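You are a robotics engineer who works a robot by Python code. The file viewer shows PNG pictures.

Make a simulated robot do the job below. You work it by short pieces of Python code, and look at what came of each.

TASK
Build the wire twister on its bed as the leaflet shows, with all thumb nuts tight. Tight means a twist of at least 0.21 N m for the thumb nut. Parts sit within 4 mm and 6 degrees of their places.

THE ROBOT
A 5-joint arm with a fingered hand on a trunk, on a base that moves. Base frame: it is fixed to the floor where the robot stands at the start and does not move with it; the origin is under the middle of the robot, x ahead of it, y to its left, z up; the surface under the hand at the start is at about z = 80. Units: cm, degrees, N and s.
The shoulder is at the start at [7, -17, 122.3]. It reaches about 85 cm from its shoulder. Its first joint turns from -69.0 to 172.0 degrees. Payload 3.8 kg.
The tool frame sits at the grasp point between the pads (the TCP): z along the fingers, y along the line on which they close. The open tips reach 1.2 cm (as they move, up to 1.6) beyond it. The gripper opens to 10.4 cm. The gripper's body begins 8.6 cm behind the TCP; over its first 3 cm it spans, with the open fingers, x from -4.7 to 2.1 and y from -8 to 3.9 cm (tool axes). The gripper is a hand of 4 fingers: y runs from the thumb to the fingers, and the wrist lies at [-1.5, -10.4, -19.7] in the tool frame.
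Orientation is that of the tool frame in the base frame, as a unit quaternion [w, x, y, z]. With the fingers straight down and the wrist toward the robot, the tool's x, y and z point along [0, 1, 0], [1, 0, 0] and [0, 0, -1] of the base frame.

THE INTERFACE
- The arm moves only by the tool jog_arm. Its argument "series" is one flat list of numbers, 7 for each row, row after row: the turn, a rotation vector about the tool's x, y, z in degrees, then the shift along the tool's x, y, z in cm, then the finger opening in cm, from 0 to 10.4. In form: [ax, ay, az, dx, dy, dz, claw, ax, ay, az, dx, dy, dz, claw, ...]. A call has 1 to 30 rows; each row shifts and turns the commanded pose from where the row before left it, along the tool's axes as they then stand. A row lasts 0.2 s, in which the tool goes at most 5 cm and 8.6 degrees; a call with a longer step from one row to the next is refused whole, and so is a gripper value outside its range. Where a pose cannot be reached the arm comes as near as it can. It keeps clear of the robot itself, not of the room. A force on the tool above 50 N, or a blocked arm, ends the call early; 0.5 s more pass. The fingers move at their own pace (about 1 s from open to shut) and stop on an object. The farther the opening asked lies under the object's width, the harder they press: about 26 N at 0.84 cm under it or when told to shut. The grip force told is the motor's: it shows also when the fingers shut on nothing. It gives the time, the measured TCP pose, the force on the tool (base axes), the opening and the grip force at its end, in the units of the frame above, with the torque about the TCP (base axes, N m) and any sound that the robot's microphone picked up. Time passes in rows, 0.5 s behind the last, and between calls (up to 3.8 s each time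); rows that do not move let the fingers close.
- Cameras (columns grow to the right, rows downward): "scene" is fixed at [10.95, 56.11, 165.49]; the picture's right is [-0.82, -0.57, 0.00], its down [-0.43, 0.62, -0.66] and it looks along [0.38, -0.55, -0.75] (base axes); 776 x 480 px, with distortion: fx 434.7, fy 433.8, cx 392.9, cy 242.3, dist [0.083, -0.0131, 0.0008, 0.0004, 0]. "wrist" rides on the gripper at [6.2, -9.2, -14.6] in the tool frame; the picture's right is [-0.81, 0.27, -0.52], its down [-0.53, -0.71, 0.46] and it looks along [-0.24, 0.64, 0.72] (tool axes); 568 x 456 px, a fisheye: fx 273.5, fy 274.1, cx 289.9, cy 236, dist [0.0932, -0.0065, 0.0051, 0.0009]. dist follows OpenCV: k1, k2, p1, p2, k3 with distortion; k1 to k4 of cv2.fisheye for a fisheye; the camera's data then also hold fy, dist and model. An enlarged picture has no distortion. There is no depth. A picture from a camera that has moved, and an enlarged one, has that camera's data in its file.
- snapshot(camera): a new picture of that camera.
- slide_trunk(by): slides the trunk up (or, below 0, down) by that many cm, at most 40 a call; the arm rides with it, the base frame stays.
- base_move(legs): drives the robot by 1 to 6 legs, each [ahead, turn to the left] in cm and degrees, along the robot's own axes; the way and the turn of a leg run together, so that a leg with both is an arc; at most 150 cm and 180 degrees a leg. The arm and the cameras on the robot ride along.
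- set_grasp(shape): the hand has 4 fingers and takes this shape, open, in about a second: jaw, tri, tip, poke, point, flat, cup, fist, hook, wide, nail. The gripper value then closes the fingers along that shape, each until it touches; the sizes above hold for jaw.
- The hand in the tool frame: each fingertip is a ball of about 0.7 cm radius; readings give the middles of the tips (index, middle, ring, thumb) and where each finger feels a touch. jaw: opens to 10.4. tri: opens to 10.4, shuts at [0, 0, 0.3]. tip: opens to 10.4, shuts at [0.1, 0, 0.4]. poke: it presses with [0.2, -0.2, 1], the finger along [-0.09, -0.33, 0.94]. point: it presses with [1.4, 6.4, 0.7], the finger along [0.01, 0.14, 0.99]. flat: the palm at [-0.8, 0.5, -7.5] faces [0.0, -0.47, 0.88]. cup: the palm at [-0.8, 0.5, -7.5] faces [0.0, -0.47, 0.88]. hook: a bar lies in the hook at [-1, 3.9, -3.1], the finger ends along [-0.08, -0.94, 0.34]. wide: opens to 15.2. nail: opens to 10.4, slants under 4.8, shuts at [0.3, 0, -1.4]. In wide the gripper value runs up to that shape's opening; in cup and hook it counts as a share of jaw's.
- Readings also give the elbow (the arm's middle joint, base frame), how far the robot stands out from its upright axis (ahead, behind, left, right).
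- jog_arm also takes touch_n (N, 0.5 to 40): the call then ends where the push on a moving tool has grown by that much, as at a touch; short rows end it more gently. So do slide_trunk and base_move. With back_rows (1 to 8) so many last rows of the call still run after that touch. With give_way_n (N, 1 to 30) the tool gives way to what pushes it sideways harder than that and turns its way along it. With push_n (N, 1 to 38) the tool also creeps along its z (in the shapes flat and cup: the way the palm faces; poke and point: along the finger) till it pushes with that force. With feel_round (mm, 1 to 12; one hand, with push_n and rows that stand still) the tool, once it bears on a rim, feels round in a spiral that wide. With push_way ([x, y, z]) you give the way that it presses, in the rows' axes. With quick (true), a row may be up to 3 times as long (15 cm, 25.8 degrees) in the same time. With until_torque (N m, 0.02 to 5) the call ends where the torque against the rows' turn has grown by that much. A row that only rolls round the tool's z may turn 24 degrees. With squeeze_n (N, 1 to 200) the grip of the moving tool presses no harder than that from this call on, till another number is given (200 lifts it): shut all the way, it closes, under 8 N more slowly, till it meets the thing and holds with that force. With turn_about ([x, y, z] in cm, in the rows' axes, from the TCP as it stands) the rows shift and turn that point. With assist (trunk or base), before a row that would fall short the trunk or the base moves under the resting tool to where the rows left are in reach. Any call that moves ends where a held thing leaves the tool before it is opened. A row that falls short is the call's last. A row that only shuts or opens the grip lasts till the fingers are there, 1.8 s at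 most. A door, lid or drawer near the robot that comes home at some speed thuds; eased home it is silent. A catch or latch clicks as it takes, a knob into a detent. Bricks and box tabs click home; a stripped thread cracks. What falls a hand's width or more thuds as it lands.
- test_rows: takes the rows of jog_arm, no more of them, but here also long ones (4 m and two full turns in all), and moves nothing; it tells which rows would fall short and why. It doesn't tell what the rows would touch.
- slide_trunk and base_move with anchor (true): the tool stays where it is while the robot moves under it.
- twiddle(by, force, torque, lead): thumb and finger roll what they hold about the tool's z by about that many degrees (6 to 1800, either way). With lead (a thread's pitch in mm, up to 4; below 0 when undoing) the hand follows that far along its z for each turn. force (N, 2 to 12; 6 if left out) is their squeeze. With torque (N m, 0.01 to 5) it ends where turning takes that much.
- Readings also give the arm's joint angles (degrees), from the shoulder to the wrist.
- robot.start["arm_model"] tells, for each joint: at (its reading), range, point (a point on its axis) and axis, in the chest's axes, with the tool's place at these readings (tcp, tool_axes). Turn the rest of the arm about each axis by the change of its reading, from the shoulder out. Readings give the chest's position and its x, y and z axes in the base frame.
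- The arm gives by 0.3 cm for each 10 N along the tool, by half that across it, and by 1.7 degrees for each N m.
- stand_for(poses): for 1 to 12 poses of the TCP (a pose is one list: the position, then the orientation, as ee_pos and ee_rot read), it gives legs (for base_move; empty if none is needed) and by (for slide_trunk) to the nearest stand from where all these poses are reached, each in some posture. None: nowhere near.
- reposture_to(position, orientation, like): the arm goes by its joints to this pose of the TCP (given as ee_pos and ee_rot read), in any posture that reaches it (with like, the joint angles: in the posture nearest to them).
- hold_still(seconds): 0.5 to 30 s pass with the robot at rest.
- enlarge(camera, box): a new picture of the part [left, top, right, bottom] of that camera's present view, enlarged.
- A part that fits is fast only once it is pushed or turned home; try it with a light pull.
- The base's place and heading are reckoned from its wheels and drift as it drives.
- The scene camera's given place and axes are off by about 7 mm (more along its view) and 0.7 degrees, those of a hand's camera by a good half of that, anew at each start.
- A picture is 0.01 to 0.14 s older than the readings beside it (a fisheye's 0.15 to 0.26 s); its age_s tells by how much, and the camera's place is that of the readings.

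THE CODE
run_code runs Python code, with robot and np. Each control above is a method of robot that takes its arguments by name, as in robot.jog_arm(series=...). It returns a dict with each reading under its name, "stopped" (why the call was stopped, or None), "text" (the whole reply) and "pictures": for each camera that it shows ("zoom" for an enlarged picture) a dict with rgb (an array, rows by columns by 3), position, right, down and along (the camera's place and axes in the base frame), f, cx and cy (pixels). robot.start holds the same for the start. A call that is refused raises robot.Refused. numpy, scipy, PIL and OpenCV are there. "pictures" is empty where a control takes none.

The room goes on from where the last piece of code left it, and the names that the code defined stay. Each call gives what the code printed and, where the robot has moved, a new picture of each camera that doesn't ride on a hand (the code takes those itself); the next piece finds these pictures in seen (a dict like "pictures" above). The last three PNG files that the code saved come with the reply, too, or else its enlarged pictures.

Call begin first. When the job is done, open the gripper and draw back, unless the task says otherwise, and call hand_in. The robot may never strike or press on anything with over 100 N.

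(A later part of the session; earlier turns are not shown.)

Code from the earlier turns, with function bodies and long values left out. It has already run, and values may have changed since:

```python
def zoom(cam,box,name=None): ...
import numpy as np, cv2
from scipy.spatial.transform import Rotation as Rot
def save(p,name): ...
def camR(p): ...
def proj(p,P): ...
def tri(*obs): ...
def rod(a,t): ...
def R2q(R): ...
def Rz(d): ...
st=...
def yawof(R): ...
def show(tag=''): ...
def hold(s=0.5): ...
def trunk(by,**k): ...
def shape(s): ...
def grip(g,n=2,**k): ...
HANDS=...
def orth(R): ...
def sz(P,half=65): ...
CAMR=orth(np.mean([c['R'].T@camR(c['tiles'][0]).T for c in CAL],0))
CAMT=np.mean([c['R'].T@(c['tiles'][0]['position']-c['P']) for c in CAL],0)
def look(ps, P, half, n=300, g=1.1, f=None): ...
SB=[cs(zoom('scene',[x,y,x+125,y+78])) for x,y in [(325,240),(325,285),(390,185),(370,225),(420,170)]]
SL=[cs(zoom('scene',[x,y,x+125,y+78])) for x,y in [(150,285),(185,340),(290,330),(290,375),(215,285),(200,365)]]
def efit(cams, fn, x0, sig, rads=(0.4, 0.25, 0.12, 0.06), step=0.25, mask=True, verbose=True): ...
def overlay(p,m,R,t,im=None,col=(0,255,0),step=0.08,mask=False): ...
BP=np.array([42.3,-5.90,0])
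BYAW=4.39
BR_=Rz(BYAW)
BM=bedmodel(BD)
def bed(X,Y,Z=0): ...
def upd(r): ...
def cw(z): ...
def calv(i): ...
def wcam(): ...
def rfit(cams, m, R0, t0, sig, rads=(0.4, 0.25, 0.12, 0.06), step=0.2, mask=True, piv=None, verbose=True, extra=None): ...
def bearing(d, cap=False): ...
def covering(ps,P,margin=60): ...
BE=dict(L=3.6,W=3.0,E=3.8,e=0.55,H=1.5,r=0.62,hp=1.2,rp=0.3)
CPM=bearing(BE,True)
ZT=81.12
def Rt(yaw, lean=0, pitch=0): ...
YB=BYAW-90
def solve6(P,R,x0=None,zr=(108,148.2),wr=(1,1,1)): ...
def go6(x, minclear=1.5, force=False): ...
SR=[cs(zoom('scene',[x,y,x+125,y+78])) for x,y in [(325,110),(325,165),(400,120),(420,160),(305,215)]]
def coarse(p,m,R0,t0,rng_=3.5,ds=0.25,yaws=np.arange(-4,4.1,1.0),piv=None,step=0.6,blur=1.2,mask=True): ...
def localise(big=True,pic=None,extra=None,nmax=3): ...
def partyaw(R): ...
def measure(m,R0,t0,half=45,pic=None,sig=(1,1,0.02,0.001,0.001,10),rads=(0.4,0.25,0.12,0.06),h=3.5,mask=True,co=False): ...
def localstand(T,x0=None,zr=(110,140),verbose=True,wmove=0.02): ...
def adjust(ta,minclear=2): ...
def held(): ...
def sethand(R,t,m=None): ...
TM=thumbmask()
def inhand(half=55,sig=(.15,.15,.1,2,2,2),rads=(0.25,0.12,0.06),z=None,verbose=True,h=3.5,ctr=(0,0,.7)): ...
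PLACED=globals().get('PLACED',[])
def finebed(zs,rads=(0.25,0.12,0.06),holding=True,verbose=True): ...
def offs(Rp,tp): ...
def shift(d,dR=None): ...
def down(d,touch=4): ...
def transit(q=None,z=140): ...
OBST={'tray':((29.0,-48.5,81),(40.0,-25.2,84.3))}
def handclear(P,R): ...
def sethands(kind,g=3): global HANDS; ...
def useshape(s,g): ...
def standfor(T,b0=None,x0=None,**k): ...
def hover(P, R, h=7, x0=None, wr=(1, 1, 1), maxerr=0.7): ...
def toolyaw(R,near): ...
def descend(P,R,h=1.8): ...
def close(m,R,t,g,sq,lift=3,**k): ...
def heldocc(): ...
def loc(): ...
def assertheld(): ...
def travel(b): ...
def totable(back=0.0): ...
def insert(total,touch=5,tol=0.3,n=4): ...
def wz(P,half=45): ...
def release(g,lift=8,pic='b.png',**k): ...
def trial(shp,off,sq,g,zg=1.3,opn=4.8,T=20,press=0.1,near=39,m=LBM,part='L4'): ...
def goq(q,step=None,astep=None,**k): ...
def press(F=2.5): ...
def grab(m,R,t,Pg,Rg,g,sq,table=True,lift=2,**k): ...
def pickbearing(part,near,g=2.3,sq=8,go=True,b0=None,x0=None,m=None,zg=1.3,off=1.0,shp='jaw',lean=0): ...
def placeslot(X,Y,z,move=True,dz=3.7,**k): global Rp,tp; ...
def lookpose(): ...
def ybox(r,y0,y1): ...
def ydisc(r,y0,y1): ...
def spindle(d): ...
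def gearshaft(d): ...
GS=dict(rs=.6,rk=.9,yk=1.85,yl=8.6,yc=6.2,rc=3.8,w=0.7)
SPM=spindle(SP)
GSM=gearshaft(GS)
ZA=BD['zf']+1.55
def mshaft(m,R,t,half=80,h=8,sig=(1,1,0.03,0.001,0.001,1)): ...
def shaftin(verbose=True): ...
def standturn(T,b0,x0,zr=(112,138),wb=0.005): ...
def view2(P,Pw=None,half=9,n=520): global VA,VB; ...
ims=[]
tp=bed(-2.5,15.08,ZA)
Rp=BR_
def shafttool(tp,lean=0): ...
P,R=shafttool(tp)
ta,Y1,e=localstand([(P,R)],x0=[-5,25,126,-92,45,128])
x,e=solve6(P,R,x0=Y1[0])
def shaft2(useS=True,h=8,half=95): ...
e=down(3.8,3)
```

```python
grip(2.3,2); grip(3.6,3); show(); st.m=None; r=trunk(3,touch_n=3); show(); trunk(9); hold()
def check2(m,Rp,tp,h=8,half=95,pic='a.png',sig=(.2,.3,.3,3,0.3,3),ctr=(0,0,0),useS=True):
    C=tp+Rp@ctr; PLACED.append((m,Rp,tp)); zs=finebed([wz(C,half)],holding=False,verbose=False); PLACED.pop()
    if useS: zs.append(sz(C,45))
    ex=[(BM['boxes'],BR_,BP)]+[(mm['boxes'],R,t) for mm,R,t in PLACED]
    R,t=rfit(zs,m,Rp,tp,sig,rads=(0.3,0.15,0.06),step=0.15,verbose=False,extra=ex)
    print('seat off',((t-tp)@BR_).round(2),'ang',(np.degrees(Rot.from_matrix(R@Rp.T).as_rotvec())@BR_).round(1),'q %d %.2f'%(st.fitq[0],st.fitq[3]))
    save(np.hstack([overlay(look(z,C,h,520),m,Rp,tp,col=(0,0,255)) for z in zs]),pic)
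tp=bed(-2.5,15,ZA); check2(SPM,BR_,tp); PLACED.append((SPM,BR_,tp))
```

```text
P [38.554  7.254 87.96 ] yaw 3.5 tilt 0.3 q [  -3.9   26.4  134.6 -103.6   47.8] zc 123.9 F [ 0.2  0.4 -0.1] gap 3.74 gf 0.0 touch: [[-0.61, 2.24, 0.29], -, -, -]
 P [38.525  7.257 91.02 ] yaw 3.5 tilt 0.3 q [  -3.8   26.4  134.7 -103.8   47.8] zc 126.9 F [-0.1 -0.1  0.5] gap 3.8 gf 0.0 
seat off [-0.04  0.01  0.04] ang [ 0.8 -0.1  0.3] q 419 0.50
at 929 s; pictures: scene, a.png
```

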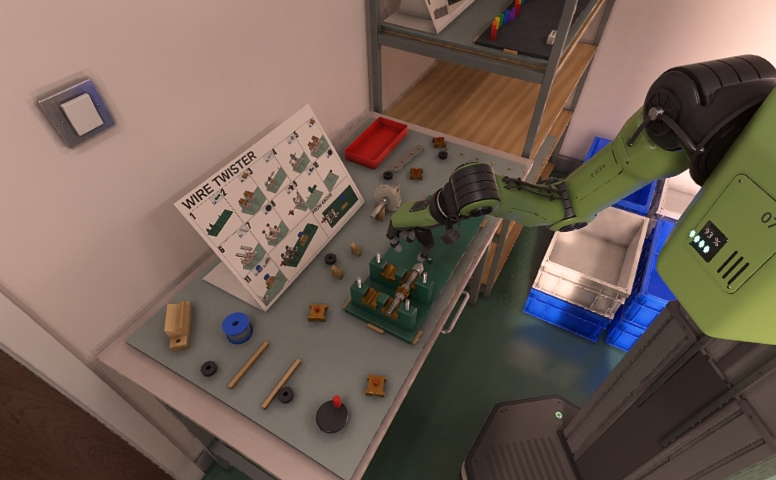

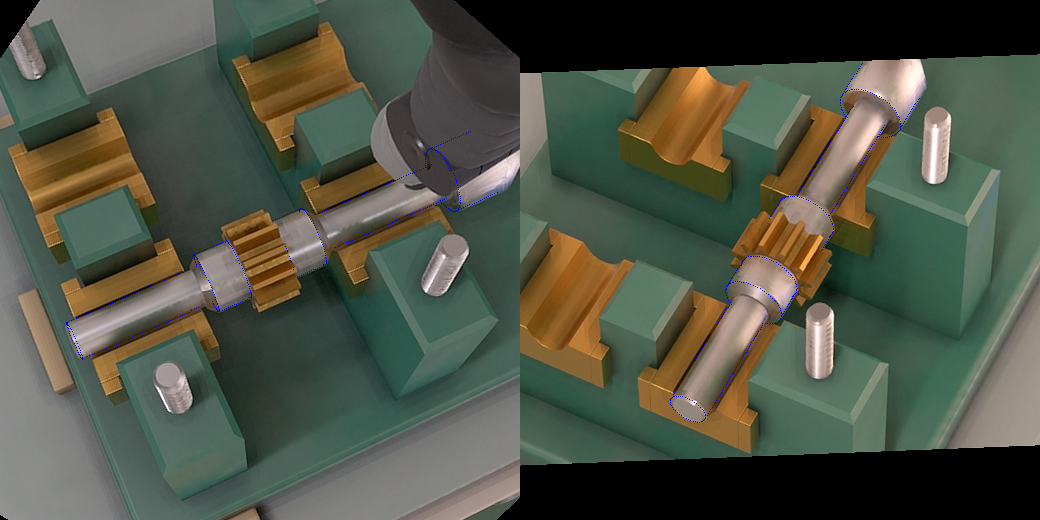

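```python
R,t=GSP; Rg=Rt(YB+0.05); Pg=t+[0,0,2.6]; sethands('tri',3.0); og=OBST.pop('gear'); print(handclear(Pg,Rg))
b,Y=standfor([(Pg,Rg)],b0=[5,18,22],x0=[10,37,80,-85,100,130])
b2,Y2=standfor([(Pg,Rg)],b0=[0,25,10],x0=[25,38,60,-80,80,130])
```

```text
{}
stand [ 2.5 18.2 19.9] gap 3.5 [[11.0, 38.0, 83.0, -101.0, 96.0, 134.0]] err 0.00
stand [-0.9 30.1 15.3] gap -0.0 [[25.0, 41.0, 59.0, -85.0, 83.0, 132.0]] err 0.00
at 929 s; pictures: none, as the robot has not moved
```

```python
OBST['gear']=og
transit(); useshape('tri',3.2); travel(b); hover(Pg,Rg,x0=Y[0],h=8); hold(); show(); loc()
R,t=mshaft(GSM,*GSP); GSN=(R,t); save(st.im,'a.png')
```

```text
legs [[0.0, 8.1], [21.6, 0.0], [0.0, -31.2]] clear 11
base at [ 2.309 18.366 19.279] goal [ 2.47  18.185 19.908]
leaf n 937 dx [0.142 0.847 0.    0.154] med 0.50 base [ 2.458 19.092 19.433]
 P [ 59.811 -16.684  96.087] yaw -85.3 tilt 0.3 q [ 11.4  37.6  81.  -99.2  94.8] zc 141.9 F [ 0.3  0.  -0.3] gap 3.17 gf 0.2 
NOT LOCALISED 19 97
fit n=339/367 med=0.009 in=0.55 dx [-0.008  0.009  0.009  0.     0.    -0.229]
(0.51, 0.0, array([-0.1,  0.3])) [ 59.541 -16.257  85.683] 94.24966026331485
at 946 s; pictures: scene, a.png
```

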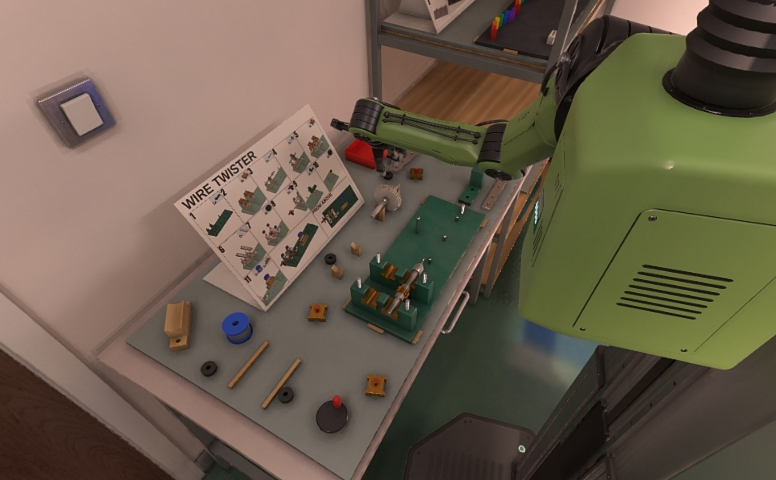

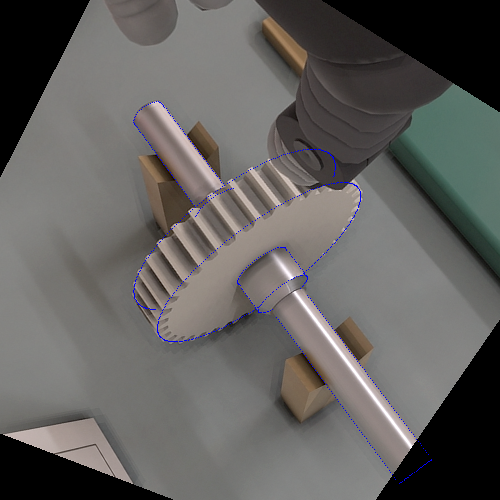

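```python
Rg=Rt(partyaw(R)-180); Pg=t+[0,0,2.5]
descend(Pg,Rg); grip(0,1,squeeze_n=12); grip(0,3); close(GSM,R,t,0,12,lift=2); show()
shaftin(); hold(8); shaftin(); print(st.tips); save(st.im,'a.png')
```

```text
grasp err [-0.038 -0.15  -0.036] [ 0.227 -0.001  0.44 ]
closed P [ 59.5   -16.447  88.117] yaw -85.3 tilt 0.2 q [ 10.7  37.4  81.5 -98.9  95.5] zc 134.3 F [ 0.4 -0.3 -0.1] gap 0.95 gf 12.2 touch: [[0.8, 0.65, 0.43], [-0.78, 0.61, 0.39], -, [-0.04, -0.8, 0.32]]
F [-0.27 -0.22 -2.46] tips [[0.84, 1.05, 0.41], [-0.88, 0.96, 0.45], [-2.51, -0.41, -6.59], [0.0, -1.36, 0.31]]
 P [ 59.539 -16.46   90.297] yaw -85.4 tilt 0.2 q [ 10.8  37.5  81.8 -99.3  95.4] zc 136.1 F [-0.3 -0.2 -2.5] gap 0.94 gf 12.0 touch: [[0.78, 0.58, 0.42], [-0.8, 0.44, 0.44], -, [0.05, -0.88, 0.28]]
th [-0.087 -0.211  2.463] slope -0.4 yaw 94.0 q 0.37 gap 0.94 F [-0.27 -0.22 -2.46] T [-0.01  0.02  0.  ]
th [-0.029 -0.373  2.29 ] slope -3.2 yaw 94.7 q 0.42 gap 0.82 F [-0.02 -0.06 -2.55] T [ 0.   -0.01 -0.01]
[[ 0.84  1.05  0.41]
 [-0.88  0.96  0.45]
 [-2.51 -0.41 -6.59]
 [ 0.   -1.36  0.31]]
at 963 s; pictures: scene, a.png
```

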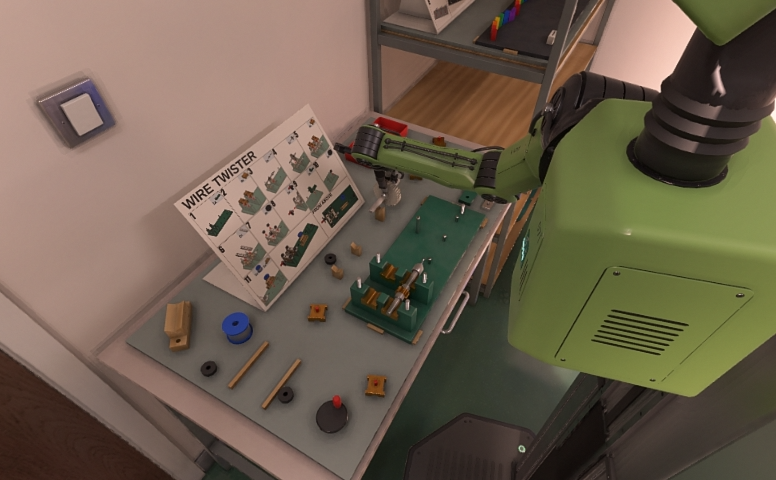

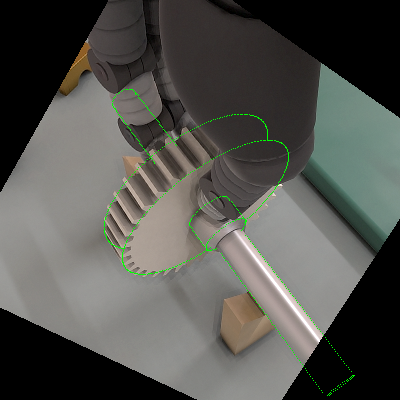

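```python
def gin(useS=True,half=110):
    R,t=held(); zs=[dict(wz(t,half),hm=TM)]
    if useS: zs.append(sz(t,45))
    R,t=rfit(zs,st.m,R,t,(.2,.2,.2,3,0.3,3),rads=(0.3,0.2,0.12,0.06),step=0.15,verbose=False); sethand(R,t)
    print('th',st.th,'slope %.1f yaw %.1f'%(np.degrees(np.arcsin(R[2,1])),partyaw(R)),'q %.2f'%st.fitq[3],'gap',st.gap)
    st.im=np.hstack([overlay(look(z,t,8,450),st.m,R,t,col=(0,0,255)) for z in zs])
gin(False); hold(8); gin(False); hold(8); gin(False); a=st.im; gin(); show(); save(st.im,'a.png')
```

```text
th [-0.046 -0.402  2.365] slope -2.4 yaw 94.5 q 0.42 gap 0.82
th [-0.087 -0.38   2.381] slope -2.8 yaw 94.6 q 0.37 gap 0.83
th [-0.09  -0.47   2.396] slope -2.8 yaw 94.8 q 0.27 gap 0.76
th [-0.081 -0.413  2.469] slope -2.9 yaw 95.8 q 0.29 gap 0.76
 P [ 59.53  -16.449  90.297] yaw -85.4 tilt 0.2 q [ 10.8  37.5  81.8 -99.3  95.4] zc 136.1 F [ 0.   0.  -2.5] gap 0.76 gf 12.0 touch: [[0.85, 0.57, 0.4], [-0.86, 0.61, 0.33], -, [-0.11, -0.92, 0.25]]
at 979 s; pictures: scene, a.png
```

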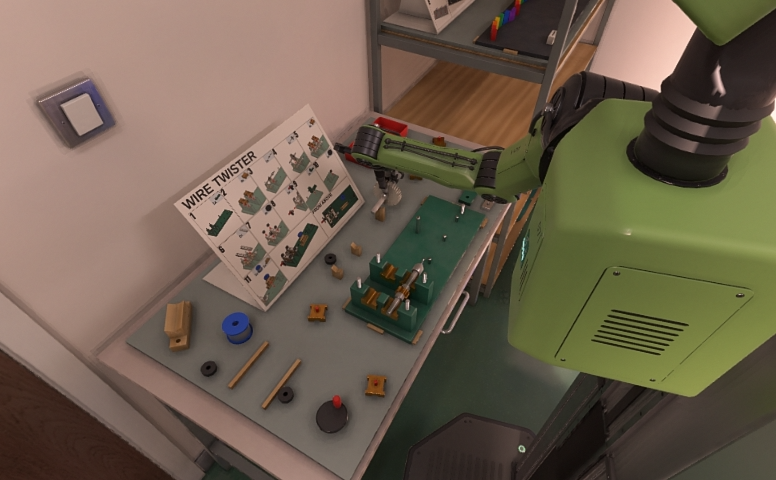

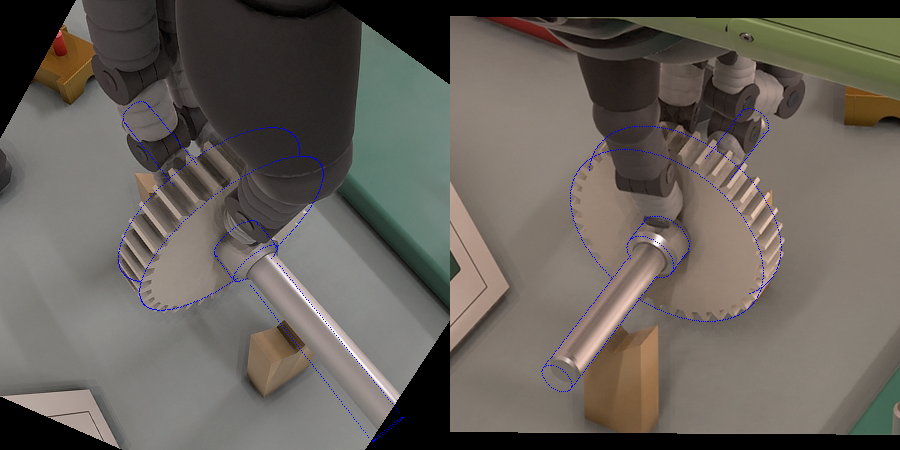

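```python
lib31=r'''
def multifit(zs,m,R0,t0,starts,sig,rads=(0.25,0.12,0.06),piv=None,step=0.2,extra=None):
    best=None; piv=t0 if piv is None else piv
    for s in starts:
        dR=Rot.from_rotvec(np.radians(s[3:])).as_matrix(); R,t=dR@R0,dR@(t0-piv)+piv+s[:3]
        R,t=rfit(zs,m,R,t,sig,rads=rads,step=step,verbose=False,piv=piv,extra=extra)
        if best is None or st.fitq[3]>best[0][3]: best=(st.fitq,R,t)
    st.fitq=best[0]; return best[1],best[2]
'''
open('lib31.py','w').write(lib31); exec(lib31)
def gin(useS=False,half=100,multi=True):
    R,t=held(); zs=[dict(wz(t+R@[0,1.5,0],half),hm=TM)]
    if useS: zs.append(sz(t,45))
    starts=[np.r_[0,0,0,a,0,b] for a in (-3,0,3,6) for b in (-3,0,3)] if multi else [np.zeros(6)]
    R,t=multifit(zs,st.m,R,t,starts,(.1,.15,.1,3,0.1,3),piv=st.P); sethand(R,t)
    print('th',st.th,'slope %.1f yaw %.1f'%(np.degrees(np.arcsin(R[2,1])),partyaw(R)),'q %.2f'%st.fitq[3],'gap',st.gap)
    st.im=np.hstack([overlay(look(z,t,8,560),st.m,R,t,col=(0,0,255)) for z in zs])
GSM=gearshaft(dict(GS,rc=3.97)); st.m=GSM
gin(); save(st.im,'a.png')
```

```text
th [-0.132 -0.487  2.465] slope -1.9 yaw 97.6 q 0.40 gap 0.76
at 979 s; pictures: a.png
```

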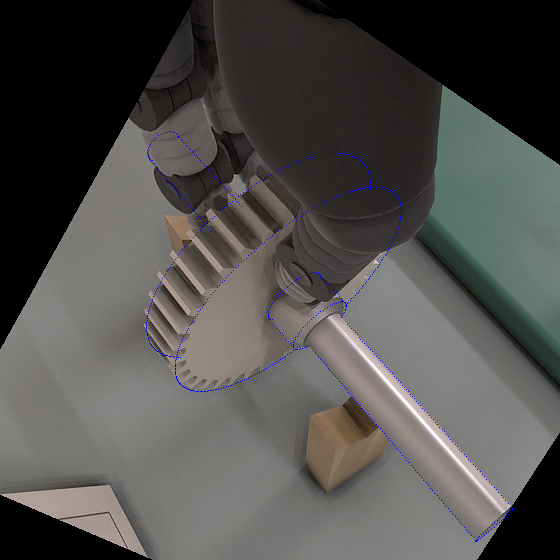

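```python
OBST.pop('gear'); sethands('tri',1); HANDS=np.vstack([HANDS,[0,0,2.5,4.1],[0,-8.3,2.5,.8],[0,6,2.5,.8]])
trunk(9); assertheld()
Rp=BR_; tp=bed(2.5,15,ZA)
def gtool(tp):
    # keep the lean about the shaft at zero
    y=st.Rh[:,1]; a=-y if y[1]<0 else y
    R=Rt(YB); v=R@a; w=Rt(YB)[:,1]; ax=np.cross(v,w); R=rod(ax/np.linalg.norm(ax),np.arcsin(np.linalg.norm(ax)))@R
    return tp-R@st.th,R
P,R=gtool(tp); b,Y=standfor([(P,R)],b0=(-4,62,2),x0=(16,38,70,-82,78,132),zr=(112,133)); travel(b)
hover(P,R,h=13,x0=Y[0]); hold(); assertheld(); localise(big=False,extra=heldocc()); gin(); show(); save(st.im,'a.png')
```

```text
stand [-5.3 61.2 -0.1] gap 4.6 [[21.0, 37.0, 77.0, -93.0, 76.0, 132.0]] err 0.00
legs [[0.0, -88.9], [-45.1, 0.0], [0.0, 69.3], [8.0, 0.0]] clear 12
base at [-5.424 61.576 -0.13 ] goal [-5.324 61.225 -0.103]
coarse (0.64, -1.0, array([ 1.25, -0.5 ])) fit n=673/875 med=0.017 in=0.31 dx [ 0.161 -0.08  -0.163  0.001  0.    -0.208]
base [-7.385 60.975  1.269] Dz 0.20
picture pose differs [ 0.022 -0.138  0.283]
picture pose differs [ 0.022 -0.138  0.283]
picture pose differs [ 0.022 -0.138  0.283]
fit n=785/1212 med=0.014 in=0.32 dx [-0.09  -0.098 -0.123  0.     0.     0.335]
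base [-7.231 61.316  0.928] Dz 0.16
picture pose differs [ 0.022 -0.138  0.283]
th [-0.139 -0.591  2.362] slope 4.1 yaw 90.1 q 0.37 gap 0.72
 P [ 43.696   8.708 103.073] yaw -89.1 tilt 2.1 q [ 24.8  37.5  75.7 -95.6  75.4] zc 142.4 F [-0.1  0.3 -2.4] gap 0.72 gf 12.0 touch: [[0.84, 0.51, 0.44], [-0.83, 0.64, 0.34], -, [-0.03, -0.9, 0.28]]
at 1007 s; pictures: scene, a.png
```

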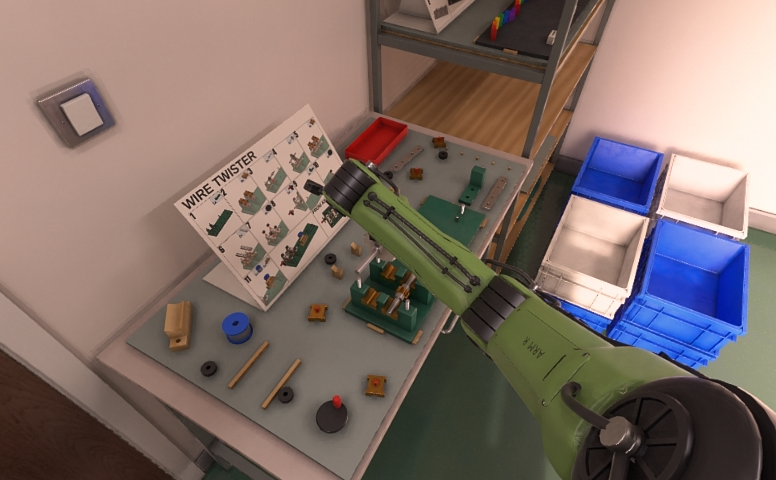

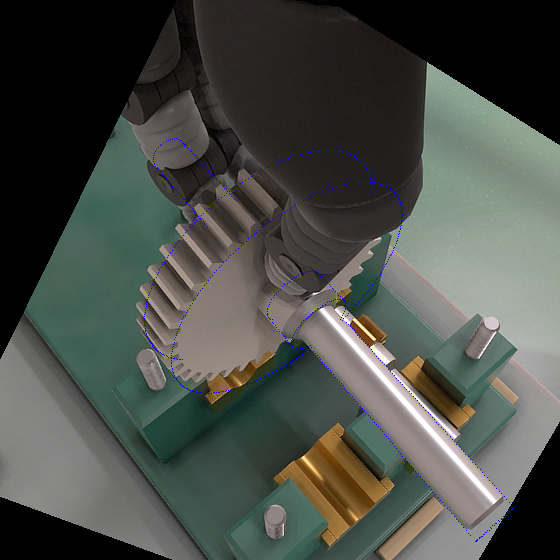

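```python
lib32=r'''
def sync(z):
    R=orth(camR(z).T)@CAMR.T; st.r=dict(st.r,ee_pos=np.asarray(z['position'])-R@CAMT,ee_rot=R2q(R)); upd(st.r)
def wz(P,half=45):
    c=wcam(); q=proj(c,P).mean(0); u=np.clip(q[0],half,568-half); v=np.clip(q[1],half,456-half)
    z=zoom('wrist',[round(u-half),round(v-half),round(u+half),round(v+half)]); sync(z); return cw(z)
def wfull():
    z=robot.snapshot(camera='wrist')['pictures']['wrist']; sync(z); return cw(z)
'''
open('lib32.py','w').write(lib32); exec(lib32)
hold(1); localise(big=False,extra=heldocc())
R,t=held(); zw=wz(t+R@[0,2,0],100); zs=sz(t+R@[0,5,0],30)
VA=look(zw,t+R@[0,2,0],8,640); VB=look(zs,t+R@[0,5,0],6,640); save(np.hstack([VA['rgb'],VB['rgb']]),'a.png')
```

```text
fit n=1088/1194 med=0.005 in=0.72 dx [ 0.03  -0.096  0.172 -0.    -0.    -0.014]
base [-7.273 61.409  0.943] Dz -0.13
at 1008 s; pictures: scene, a.png
```

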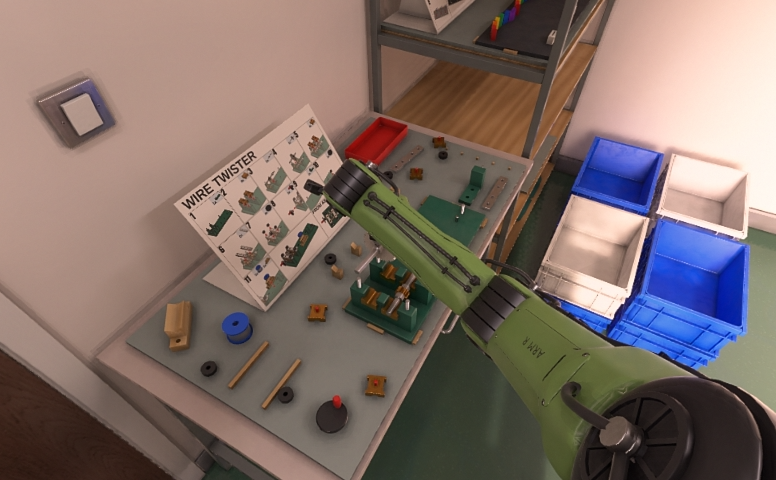

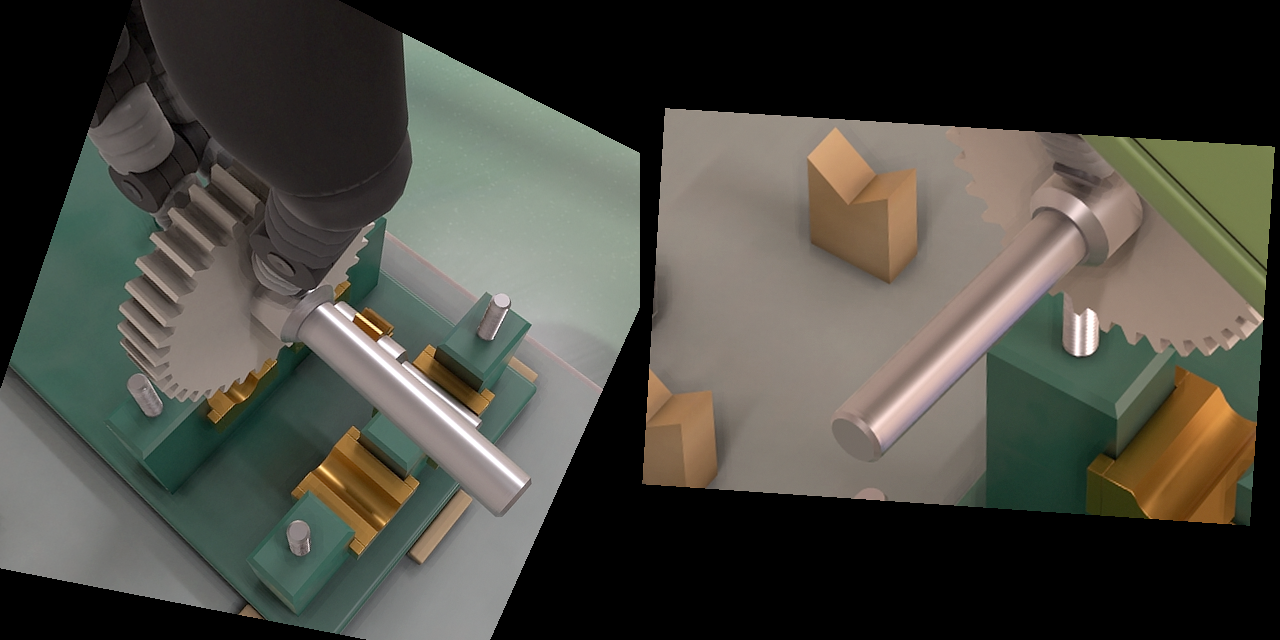

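```python
A,e1=tri((VA,(513,499)),(VB,(215,437))); B,e2=tri((VA,(312,316)),(VB,(422,229))); print(A,e1,B,e2,np.linalg.norm(A-B))
y=(A-B)/np.linalg.norm(A-B); x=np.cross(y,[0,0,1]); x/=np.linalg.norm(x); R=np.c_[x,y,np.cross(x,y)]; t=A-y*8.46
GS2=gearshaft(GS); GS2=dict(GS2,circs=GS2['circs'][:6],cyls=[GS2['cyls'][0],GS2['cyls'][2]]); st.m=GS2
def g2():
    R,t=held(); zs=finebed([dict(wz(t+R@[0,2,0],100),hm=TM)],verbose=False); R,t=held(); zs.append(sz(t+R@[0,5,0],30))
    R,t=rfit(zs,GS2,R,t,(.2,.2,.2,3,0.01,3),rads=(0.2,0.12,0.06),step=0.12,verbose=False,extra=[(BM['boxes'],BR_,BP)]); sethand(R,t); e=(t-tp)@BR_
    print('th',st.th,'off',e.round(2),'slope %.1f yaw %.1f'%(np.degrees(np.arcsin(R[2,1])),partyaw(R)-90-BYAW),'q %.2f'%st.fitq[3],'F',st.F)
    st.im=np.hstack([overlay(look(z,t+R@[0,3,0],7,500),GSM,R,t,col=(0,0,255)) for z in zs]); return e
sethand(R,t); g2(); save(st.im,'a.png')
```

```text
[ 43.479  17.534 100.781] [0.021 0.021] [ 43.6    11.103 100.774] [0.015 0.015] 6.432139360025744
th [-0.078 -0.373  2.469] off [-0.03 -0.12 12.94] slope 1.5 yaw -3.3 q 0.52 F [-0.01 -0.17 -2.79]
at 1008 s; pictures: a.png
```

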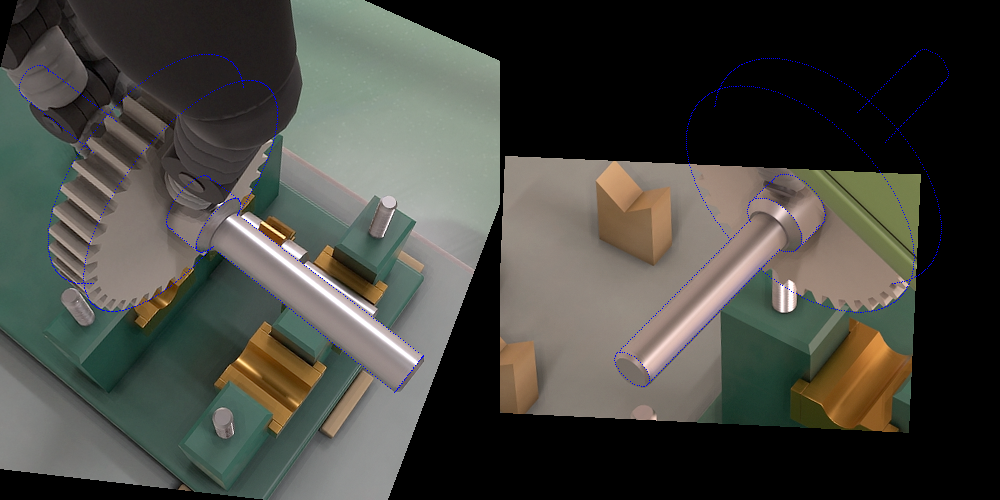

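```python
P,R=gtool(tp); hover(P,R,h=8,x0=np.r_[st.q,st.C[2]-13]); hold(1); e=g2()
shift(BR_@np.array([0.1-e[0],-e[1],0])); trunk(2.8-e[2]); hold(1)
for i in range(4):
    e=g2()
    if np.hypot(e[0]-0.1,e[1])<0.1: break
    shift(BR_@np.array([0.1-e[0],-e[1],0])*0.9); hold(0.5)
save(st.im,'a.png')
```

```text
th [-0.09  -0.37   2.275] off [-0.1  -0.24  8.3 ] slope -1.9 yaw 0.5 q 0.43 F [ 0.06 -0.26 -2.5 ]
th [-0.026 -0.401  2.41 ] off [0.25 0.14 2.78] slope 1.6 yaw 1.1 q 0.61 F [ 0.08  0.08 -2.62]
th [-0.048 -0.401  2.439] off [0.14 0.04 2.75] slope 1.5 yaw 1.8 q 0.54 F [ 0.04 -0.2  -2.64]
at 1015 s; pictures: scene, a.png
```

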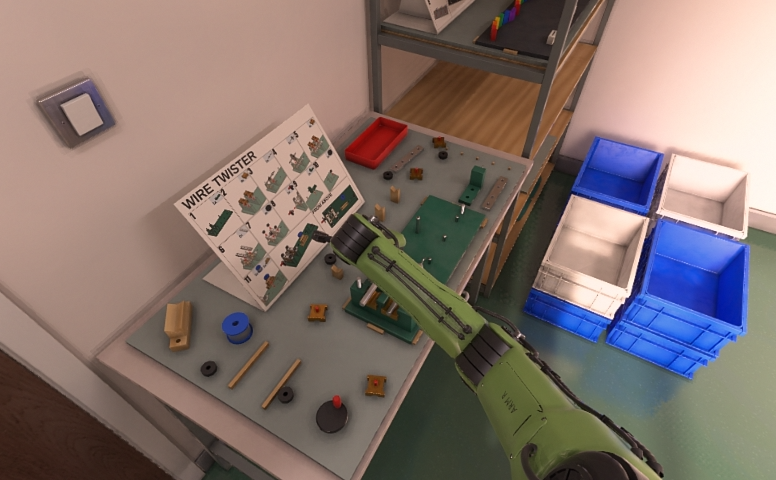

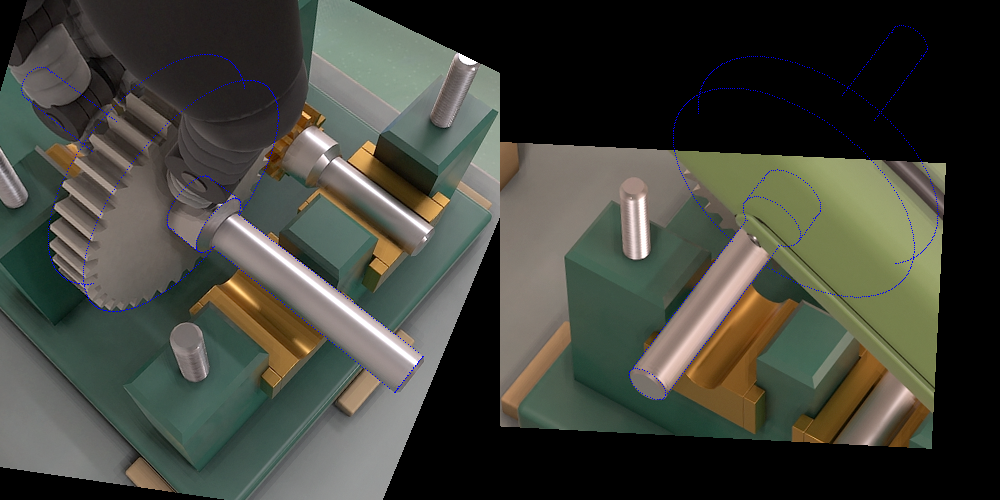

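```python
for i in range(2):
    e,_=offs(Rp,tp); e=down(e[2]+0.4,3.5); hold(); e=g2()
    if e[2]<0.2: break
show(); save(st.im,'a.png')
```

```text
down: off [-0.07  0.25 -0.05] F [-0.9  0.5 -1. ] T [ 0.02  0.   -0.05] stop
th [-0.094 -0.39   2.554] off [ 0.06  0.04 -0.04] slope 1.2 yaw 0.8 q 0.40 F [ 0.03 -0.26 -0.25]
 P [43.83   8.892 90.199] yaw -85.1 tilt 0.5 q [ 24.1  38.3  79.3 -96.4  72.2] zc 127.7 F [ 0.  -0.3 -0.2] gap 0.8 gf 11.9 touch: [[0.88, 0.46, 0.43], [-0.92, 0.5, 0.39], -, [0.02, -0.87, 0.3]]
at 1018 s; pictures: scene, a.png
```

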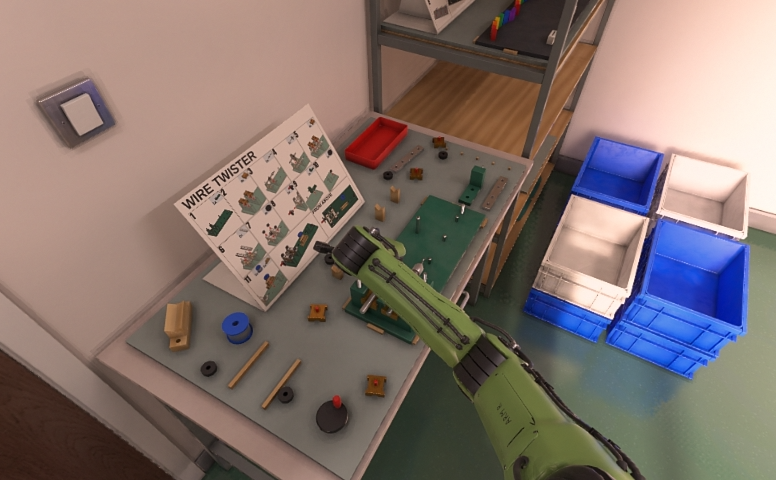

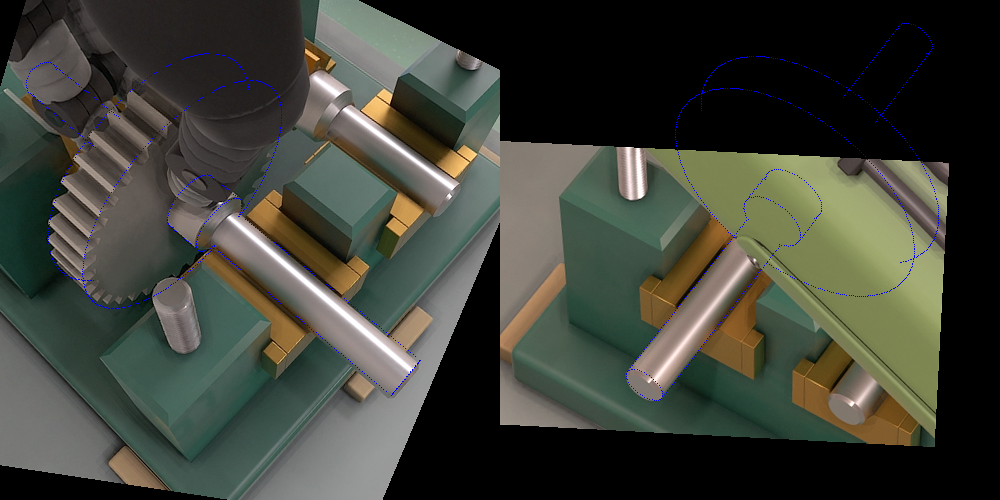

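```python
grip(3.0,3); st.m=None; r=trunk(3,touch_n=3); show(); trunk(9); hold(1)
check2(GS2,BR_,tp,pic='a.png',useS=False); PLACED.append((GSM,BR_,tp))
P0=np.array([60.9,-33.6,ZT]); cams=sum([covering(calv(i),P0) for i in (3,4,5,6)],[])+covering(SR,P0,0)
def capm(d):
    m=bearing(d,True); m['circs']=[((0,0,d['H']+d['hp']-0.12),(0,0,1),d['rp'])]; return m
R,t,info=coarse(covering(calv(4),P0,0)[0],CPM,Rz(25),P0,rng_=0.8,ds=0.1,yaws=np.arange(-10,100.1,3),step=0.25,blur=2,mask=False); print(info)
ks=['H','hp','rp']
def fn(x,i):
    d=dict(BE); d.update(zip(ks,x[4:])); return capm(d),Rz(x[3]),x[:3]
x=efit(cams,fn,np.r_[t,partyaw(R)-90,1.55,1.25,.32],[1,1,0.1,10,.1,.3,.1],rads=(0.3,0.2,0.1,0.06),step=0.12)
m,R,t=fn(x,0); C3=(R,t)
save(np.hstack([overlay(look(v,t+[0,0,1.3],3,380),m,R,t) for v in (calv(3),calv(6),SR)]),'b.png')
```

```text
P [43.8    8.716 92.944] yaw -85.0 tilt 0.5 q [ 24.1  38.3  78.9 -95.9  72.2] zc 130.9 F [-0.4  0.4  0.3] gap 2.92 gf 0.1 
seat off [ 0.04  0.02 -0.04] ang [ 0.6 -0.  -0. ] q 183 0.50
(0.82, 5.0, array([-0.1,  0.1]))
fit n=2636 med=0.018 x [ 60.668 -33.416  81.221  28.909   1.539   1.427   0.326] sd [0.003 0.004 0.008 0.069 0.008 0.012 0.004]
at 1025 s; pictures: scene, a.png, b.png
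```

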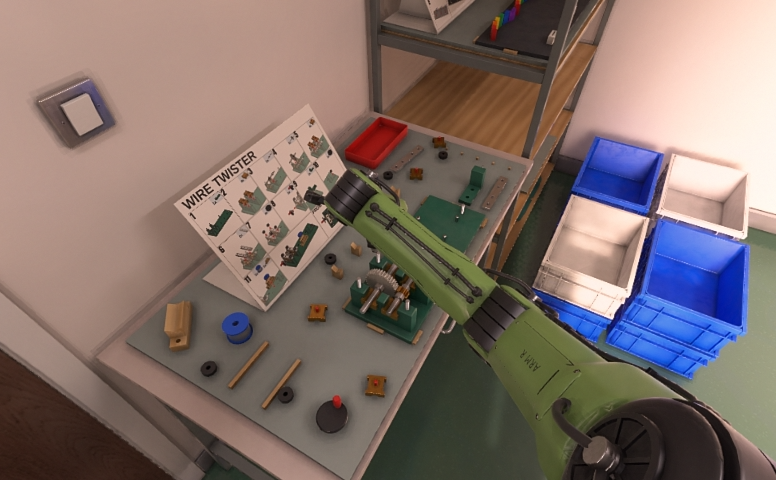

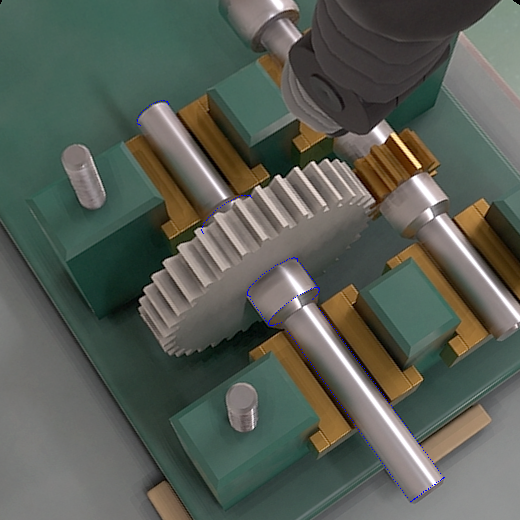

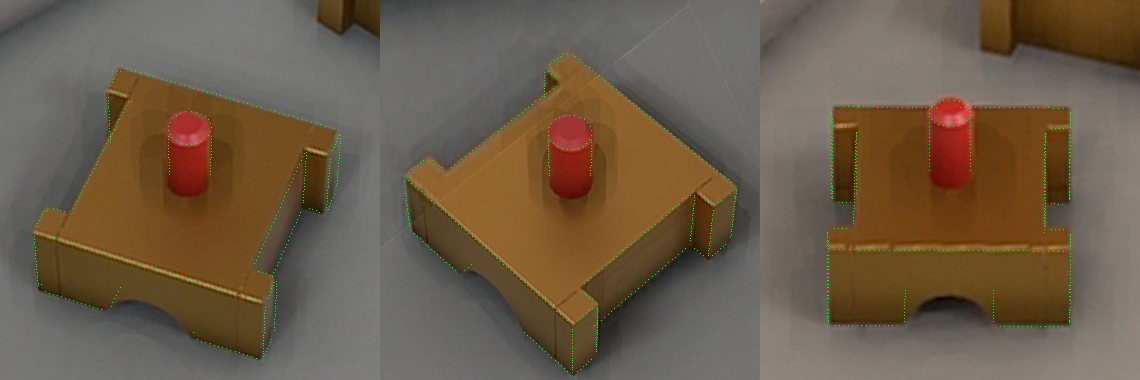

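```python
BE.update(hp=1.42,rp=0.335); CPM=capm(BE); CPM['boxes']=CPM['boxes']+[((-.23,-.23,1.55),(.23,.23,2.9))]
def findcap(tiles,P0):
    P0=np.r_[P0,ZT]; z=look(tiles,P0+[0,0,1],5,400,g=None)
    R,t,info=coarse(z,CPM,Rz(0),P0,rng_=1.2,ds=0.15,yaws=np.arange(-90,90.1,4),step=0.25,blur=2,mask=False)
    for k in range(2): R,t,info=coarse(z,CPM,R,t,rng_=0.6,ds=0.1,yaws=[-94,-90,-86,-4,0,4],step=0.25,blur=2,mask=False)
    R,t=rfit([z],CPM,R,t,(1,1,0.01,0.001,0.001,10),mask=False,step=0.12); print(t,partyaw(R)); ims.append(overlay(look(tiles,P0+[0,0,1],3.5,260),CPM,R,t)); return R,t
ims=[]
C1=findcap(SL+SB,[53,20.5]); C2=findcap(SL,[32.6,27.1]); C4=findcap(SR,[62,-50]); C3=findcap(SR,[60.7,-33.4])
save(np.hstack(ims),'a.png')
```

```text
fit n=291/306 med=0.007 in=0.75 dx [-0.055  0.016 -0.001 -0.     0.     1.101]
[53.495 20.416 81.119] 121.10105041497837
fit n=313/319 med=0.007 in=0.76 dx [-0.055  0.048 -0.     0.    -0.     1.911]
[32.995 26.998 81.12 ] 117.91133261622785
fit n=285/298 med=0.013 in=0.53 dx [-0.002 -0.082 -0.001 -0.    -0.     1.741]
[ 62.898 -51.182  81.119] 129.74130955689003
fit n=336/346 med=0.009 in=0.71 dx [ 0.022  0.011 -0.    -0.    -0.    -1.054]
[ 60.722 -33.539  81.12 ] 118.94614017890079
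at 1025 s; pictures: a.png
```

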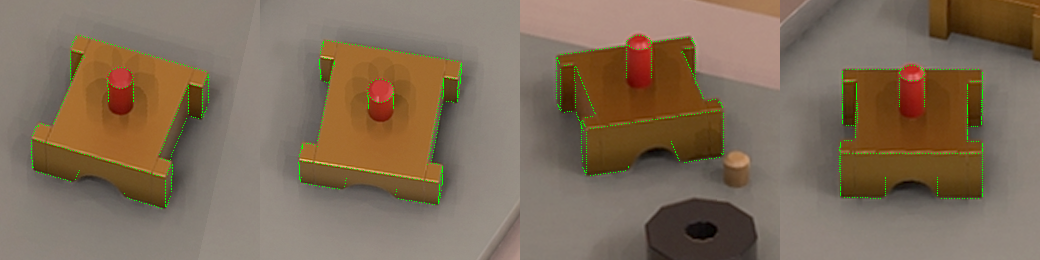

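```python
OBST['gear']=((-1.5,14.3,83),(6.5,15.7,91.7))
R,t=C1; yw=toolyaw(R,-60)+45; Rg=Rt(yw); Pg=t+[0,0,1.55+1.25]; sethands('tri',1.8); print(handclear(Pg,Rg))
tpl=bed(2.5,19,ZA+2.8)
xy,Y=standturn([(Pg,Rg),(tpl,Rt(YB+45))],[-8,45,0],[20,15,85,-75,25,128])
transit(); useshape('tri',1.8); print(st.tips); travel(np.r_[xy,Y[0,6]]); hover(Pg,Rg,x0=Y[0,:6],h=6); hold(1)
C1=measure(CPM,R,t,co=True); im=st.im
def pinpinch(part,shp,sq,dyaw=45,near=-60,yo=0.0,opn=1.8,T=0):
    R,t=part; yw=toolyaw(R,near)+dyaw; Rg=Rt(yw); Pg=t+[0,0,1.55+(1.25 if shp!='nail' else -0.55)]+Rg@[0.0 if shp!='nail' else -0.27,yo,0]
    descend(Pg,Rg); totable(); press(2); show('at'); grip(0,1,squeeze_n=sq); grip(0,2); close(CPM,R,t,0,sq,lift=1.2); show()
    for i in range(3 if T else 1):
        if i: hold(T/2)
        inhand(sig=(.3,.3,.2,5,5,5),rads=(0.35,0.2,0.1,0.06),verbose=False,ctr=(0,0,1.3)); print('   th',st.th,'rot',np.degrees(Rot.from_matrix(held()[0]@Rz(partyaw(R)-90).T).as_rotvec()).round(1),'gap',st.gap,st.r['grip_force'],'%.2f'%st.fitq[3])
pinpinch(C1,'tri',8,T=16); save(np.hstack([im,st.im]),'a.png')
```

```text
{'table': (1.6, 3), 'ped': (2.4, 14)}
spot [-7.116 45.807] [[24.0, 7.0, 84.0, -72.0, 10.0, 127.0, -3.0], [8.0, 26.0, 111.0, -92.0, 45.0, 130.0, 2.0]] err [0. 0.]
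[[ 0.87  1.62  0.42]
 [-0.83  1.55  0.34]
 [-2.45 -0.65 -5.52]
 [-0.12 -1.65  0.27]]
legs [[-16.0, 0.0], [0.0, -43.9], [22.3, 0.0], [0.0, 39.6]] clear 19
base at [-7.735 45.928 -2.794] goal [-7.116 45.807 -3.245]
leaf n 337 dx [ 0.31   0.343 -0.     0.068] med 0.21 base [-7.442 46.22  -2.726]
fit n=1427/1484 med=0.011 in=0.55 dx [ 0.089  0.037 -0.054 -0.     0.001 -0.138]
base [-7.583 46.056 -2.587] Dz 0.09
(0.91, 0.0, array([0.2, 0.1])) fit n=213/217 med=0.014 in=0.51 dx [-0.024  0.01   0.015  0.     0.     0.453]
part [53.671 20.527 81.134] yaw 121.6
grasp err [-0.064  0.078  0.179] [ 0.182  0.136 -0.367]
table touch z 84.05
at P [53.622 20.523 84.313] yaw -13.8 tilt 0.3 q [ 23.7   6.8  75.  -62.5  10.5] zc 132.1 F [-0.8  0.3  1.9] gap 1.76 gf 0.0 touch: [-, -, -, [0.38, -2.07, 1.18]]
closed P [53.671 20.51  83.963] yaw -13.8 tilt 0.2 q [ 23.7   6.9  74.8 -62.3  10.5] zc 132.0 F [-0.4  0.4  0.5] gap 0.0 gf 5.2 touch: [[0.48, 0.66, 0.39], [-0.42, 0.43, 0.04], -, [-0.06, 0.18, 0.19]]
F [-0.03 -0.12  0.22] tips [[0.72, 0.5, 0.3], [-0.86, 0.08, 0.23], [-2.53, -0.46, -6.51], [0.04, 0.06, 0.05]]
 P [53.581 20.506 85.253] yaw -13.8 tilt 0.2 q [ 23.7   6.9  75.2 -62.7  10.5] zc 133.1 F [-0.  -0.1  0.2] gap 0.0 gf 8.1 
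   th [-0.049  0.473  3.541] rot [ 0.2 -0.6  1.6] gap 0.0 8.1 0.42
   th [-0.19   0.649  3.964] rot [ 0.6 -0.   1.6] gap 0.0 8.3 0.54
   th [-0.21   0.676  4.043] rot [0.7 0.3 1.6] gap 0.0 8.3 0.58
at 1067 s; pictures: scene, a.png
```

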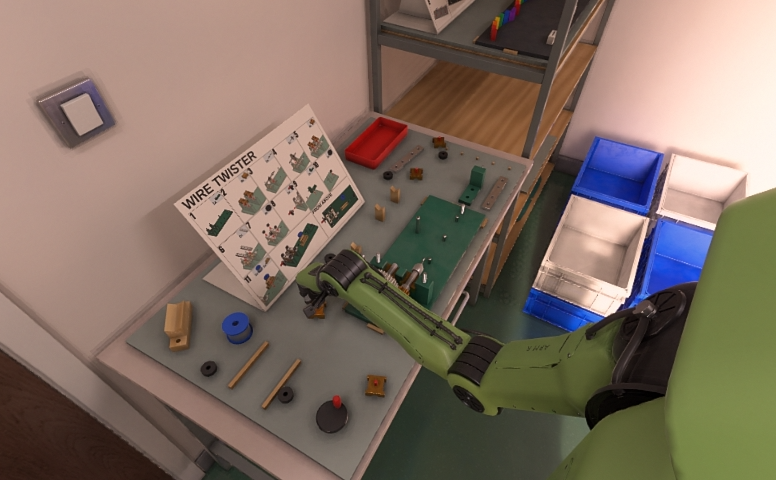

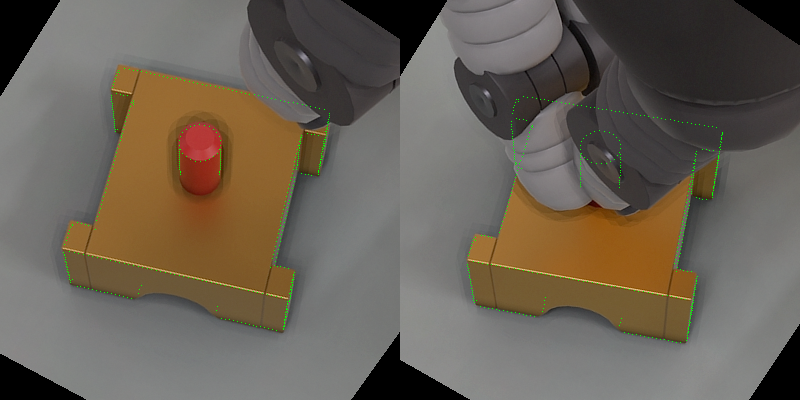

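```python
st.m=None; grip(2,2); trunk(6); shape('nail'); grip(1.8,3); print(st.tips); sethands('tip',1.8); hold(0.5)
C1=measure(CPM,*C1,co=True); im=st.im
R,t=C1; yw=toolyaw(R,-60)+47; Rg=Rt(yw); mid=(st.tips[0]+st.tips[3])/2; print(mid)
Pg=t+[0,0,1.55+0.9]-Rg@np.array([0.28,-0.05,-1.43])
descend(Pg,Rg); totable(); press(2); show('at'); print(st.tips)
VA=look(wz(t+[0,0,2],55),t+[0,0,2],4,450); VB=look(sz(t+[0,0,3],30),t+[0,0,3],5,450); save(np.hstack([VA['rgb'],VB['rgb']]),'a.png')
```

```text
[[ 0.27  1.64 -1.38]
 [-0.92 -0.41 -4.72]
 [-2.54 -0.75 -5.44]
 [ 0.22 -1.67 -1.49]]
(0.93, 2.0, array([ 0.7, -0.5])) fit n=209/214 med=0.008 in=0.80 dx [ 0.008 -0.006  0.01   0.     0.    -0.327]
part [54.379 20.021 81.145] yaw 123.2
[ 0.24  -0.025 -1.445]
grasp err [0.06  0.066 0.198] [-0.609  0.396 -4.04 ]
table touch z 82.19
at P [54.602 19.823 82.223] yaw -13.7 tilt 0.4 q [ 25.6   7.2  71.5 -60.8  10. ] zc 130.4 F [0.1 0.  3.3] gap 1.73 gf 0.0 touch: [[0.56, 1.31, -0.63], -, -, -]
[[ 0.27  1.64 -1.38]
 [-0.92 -0.41 -4.72]
 [-2.54 -0.75 -5.44]
 [ 0.21 -1.69 -1.51]]
at 1082 s; pictures: scene, a.png
```

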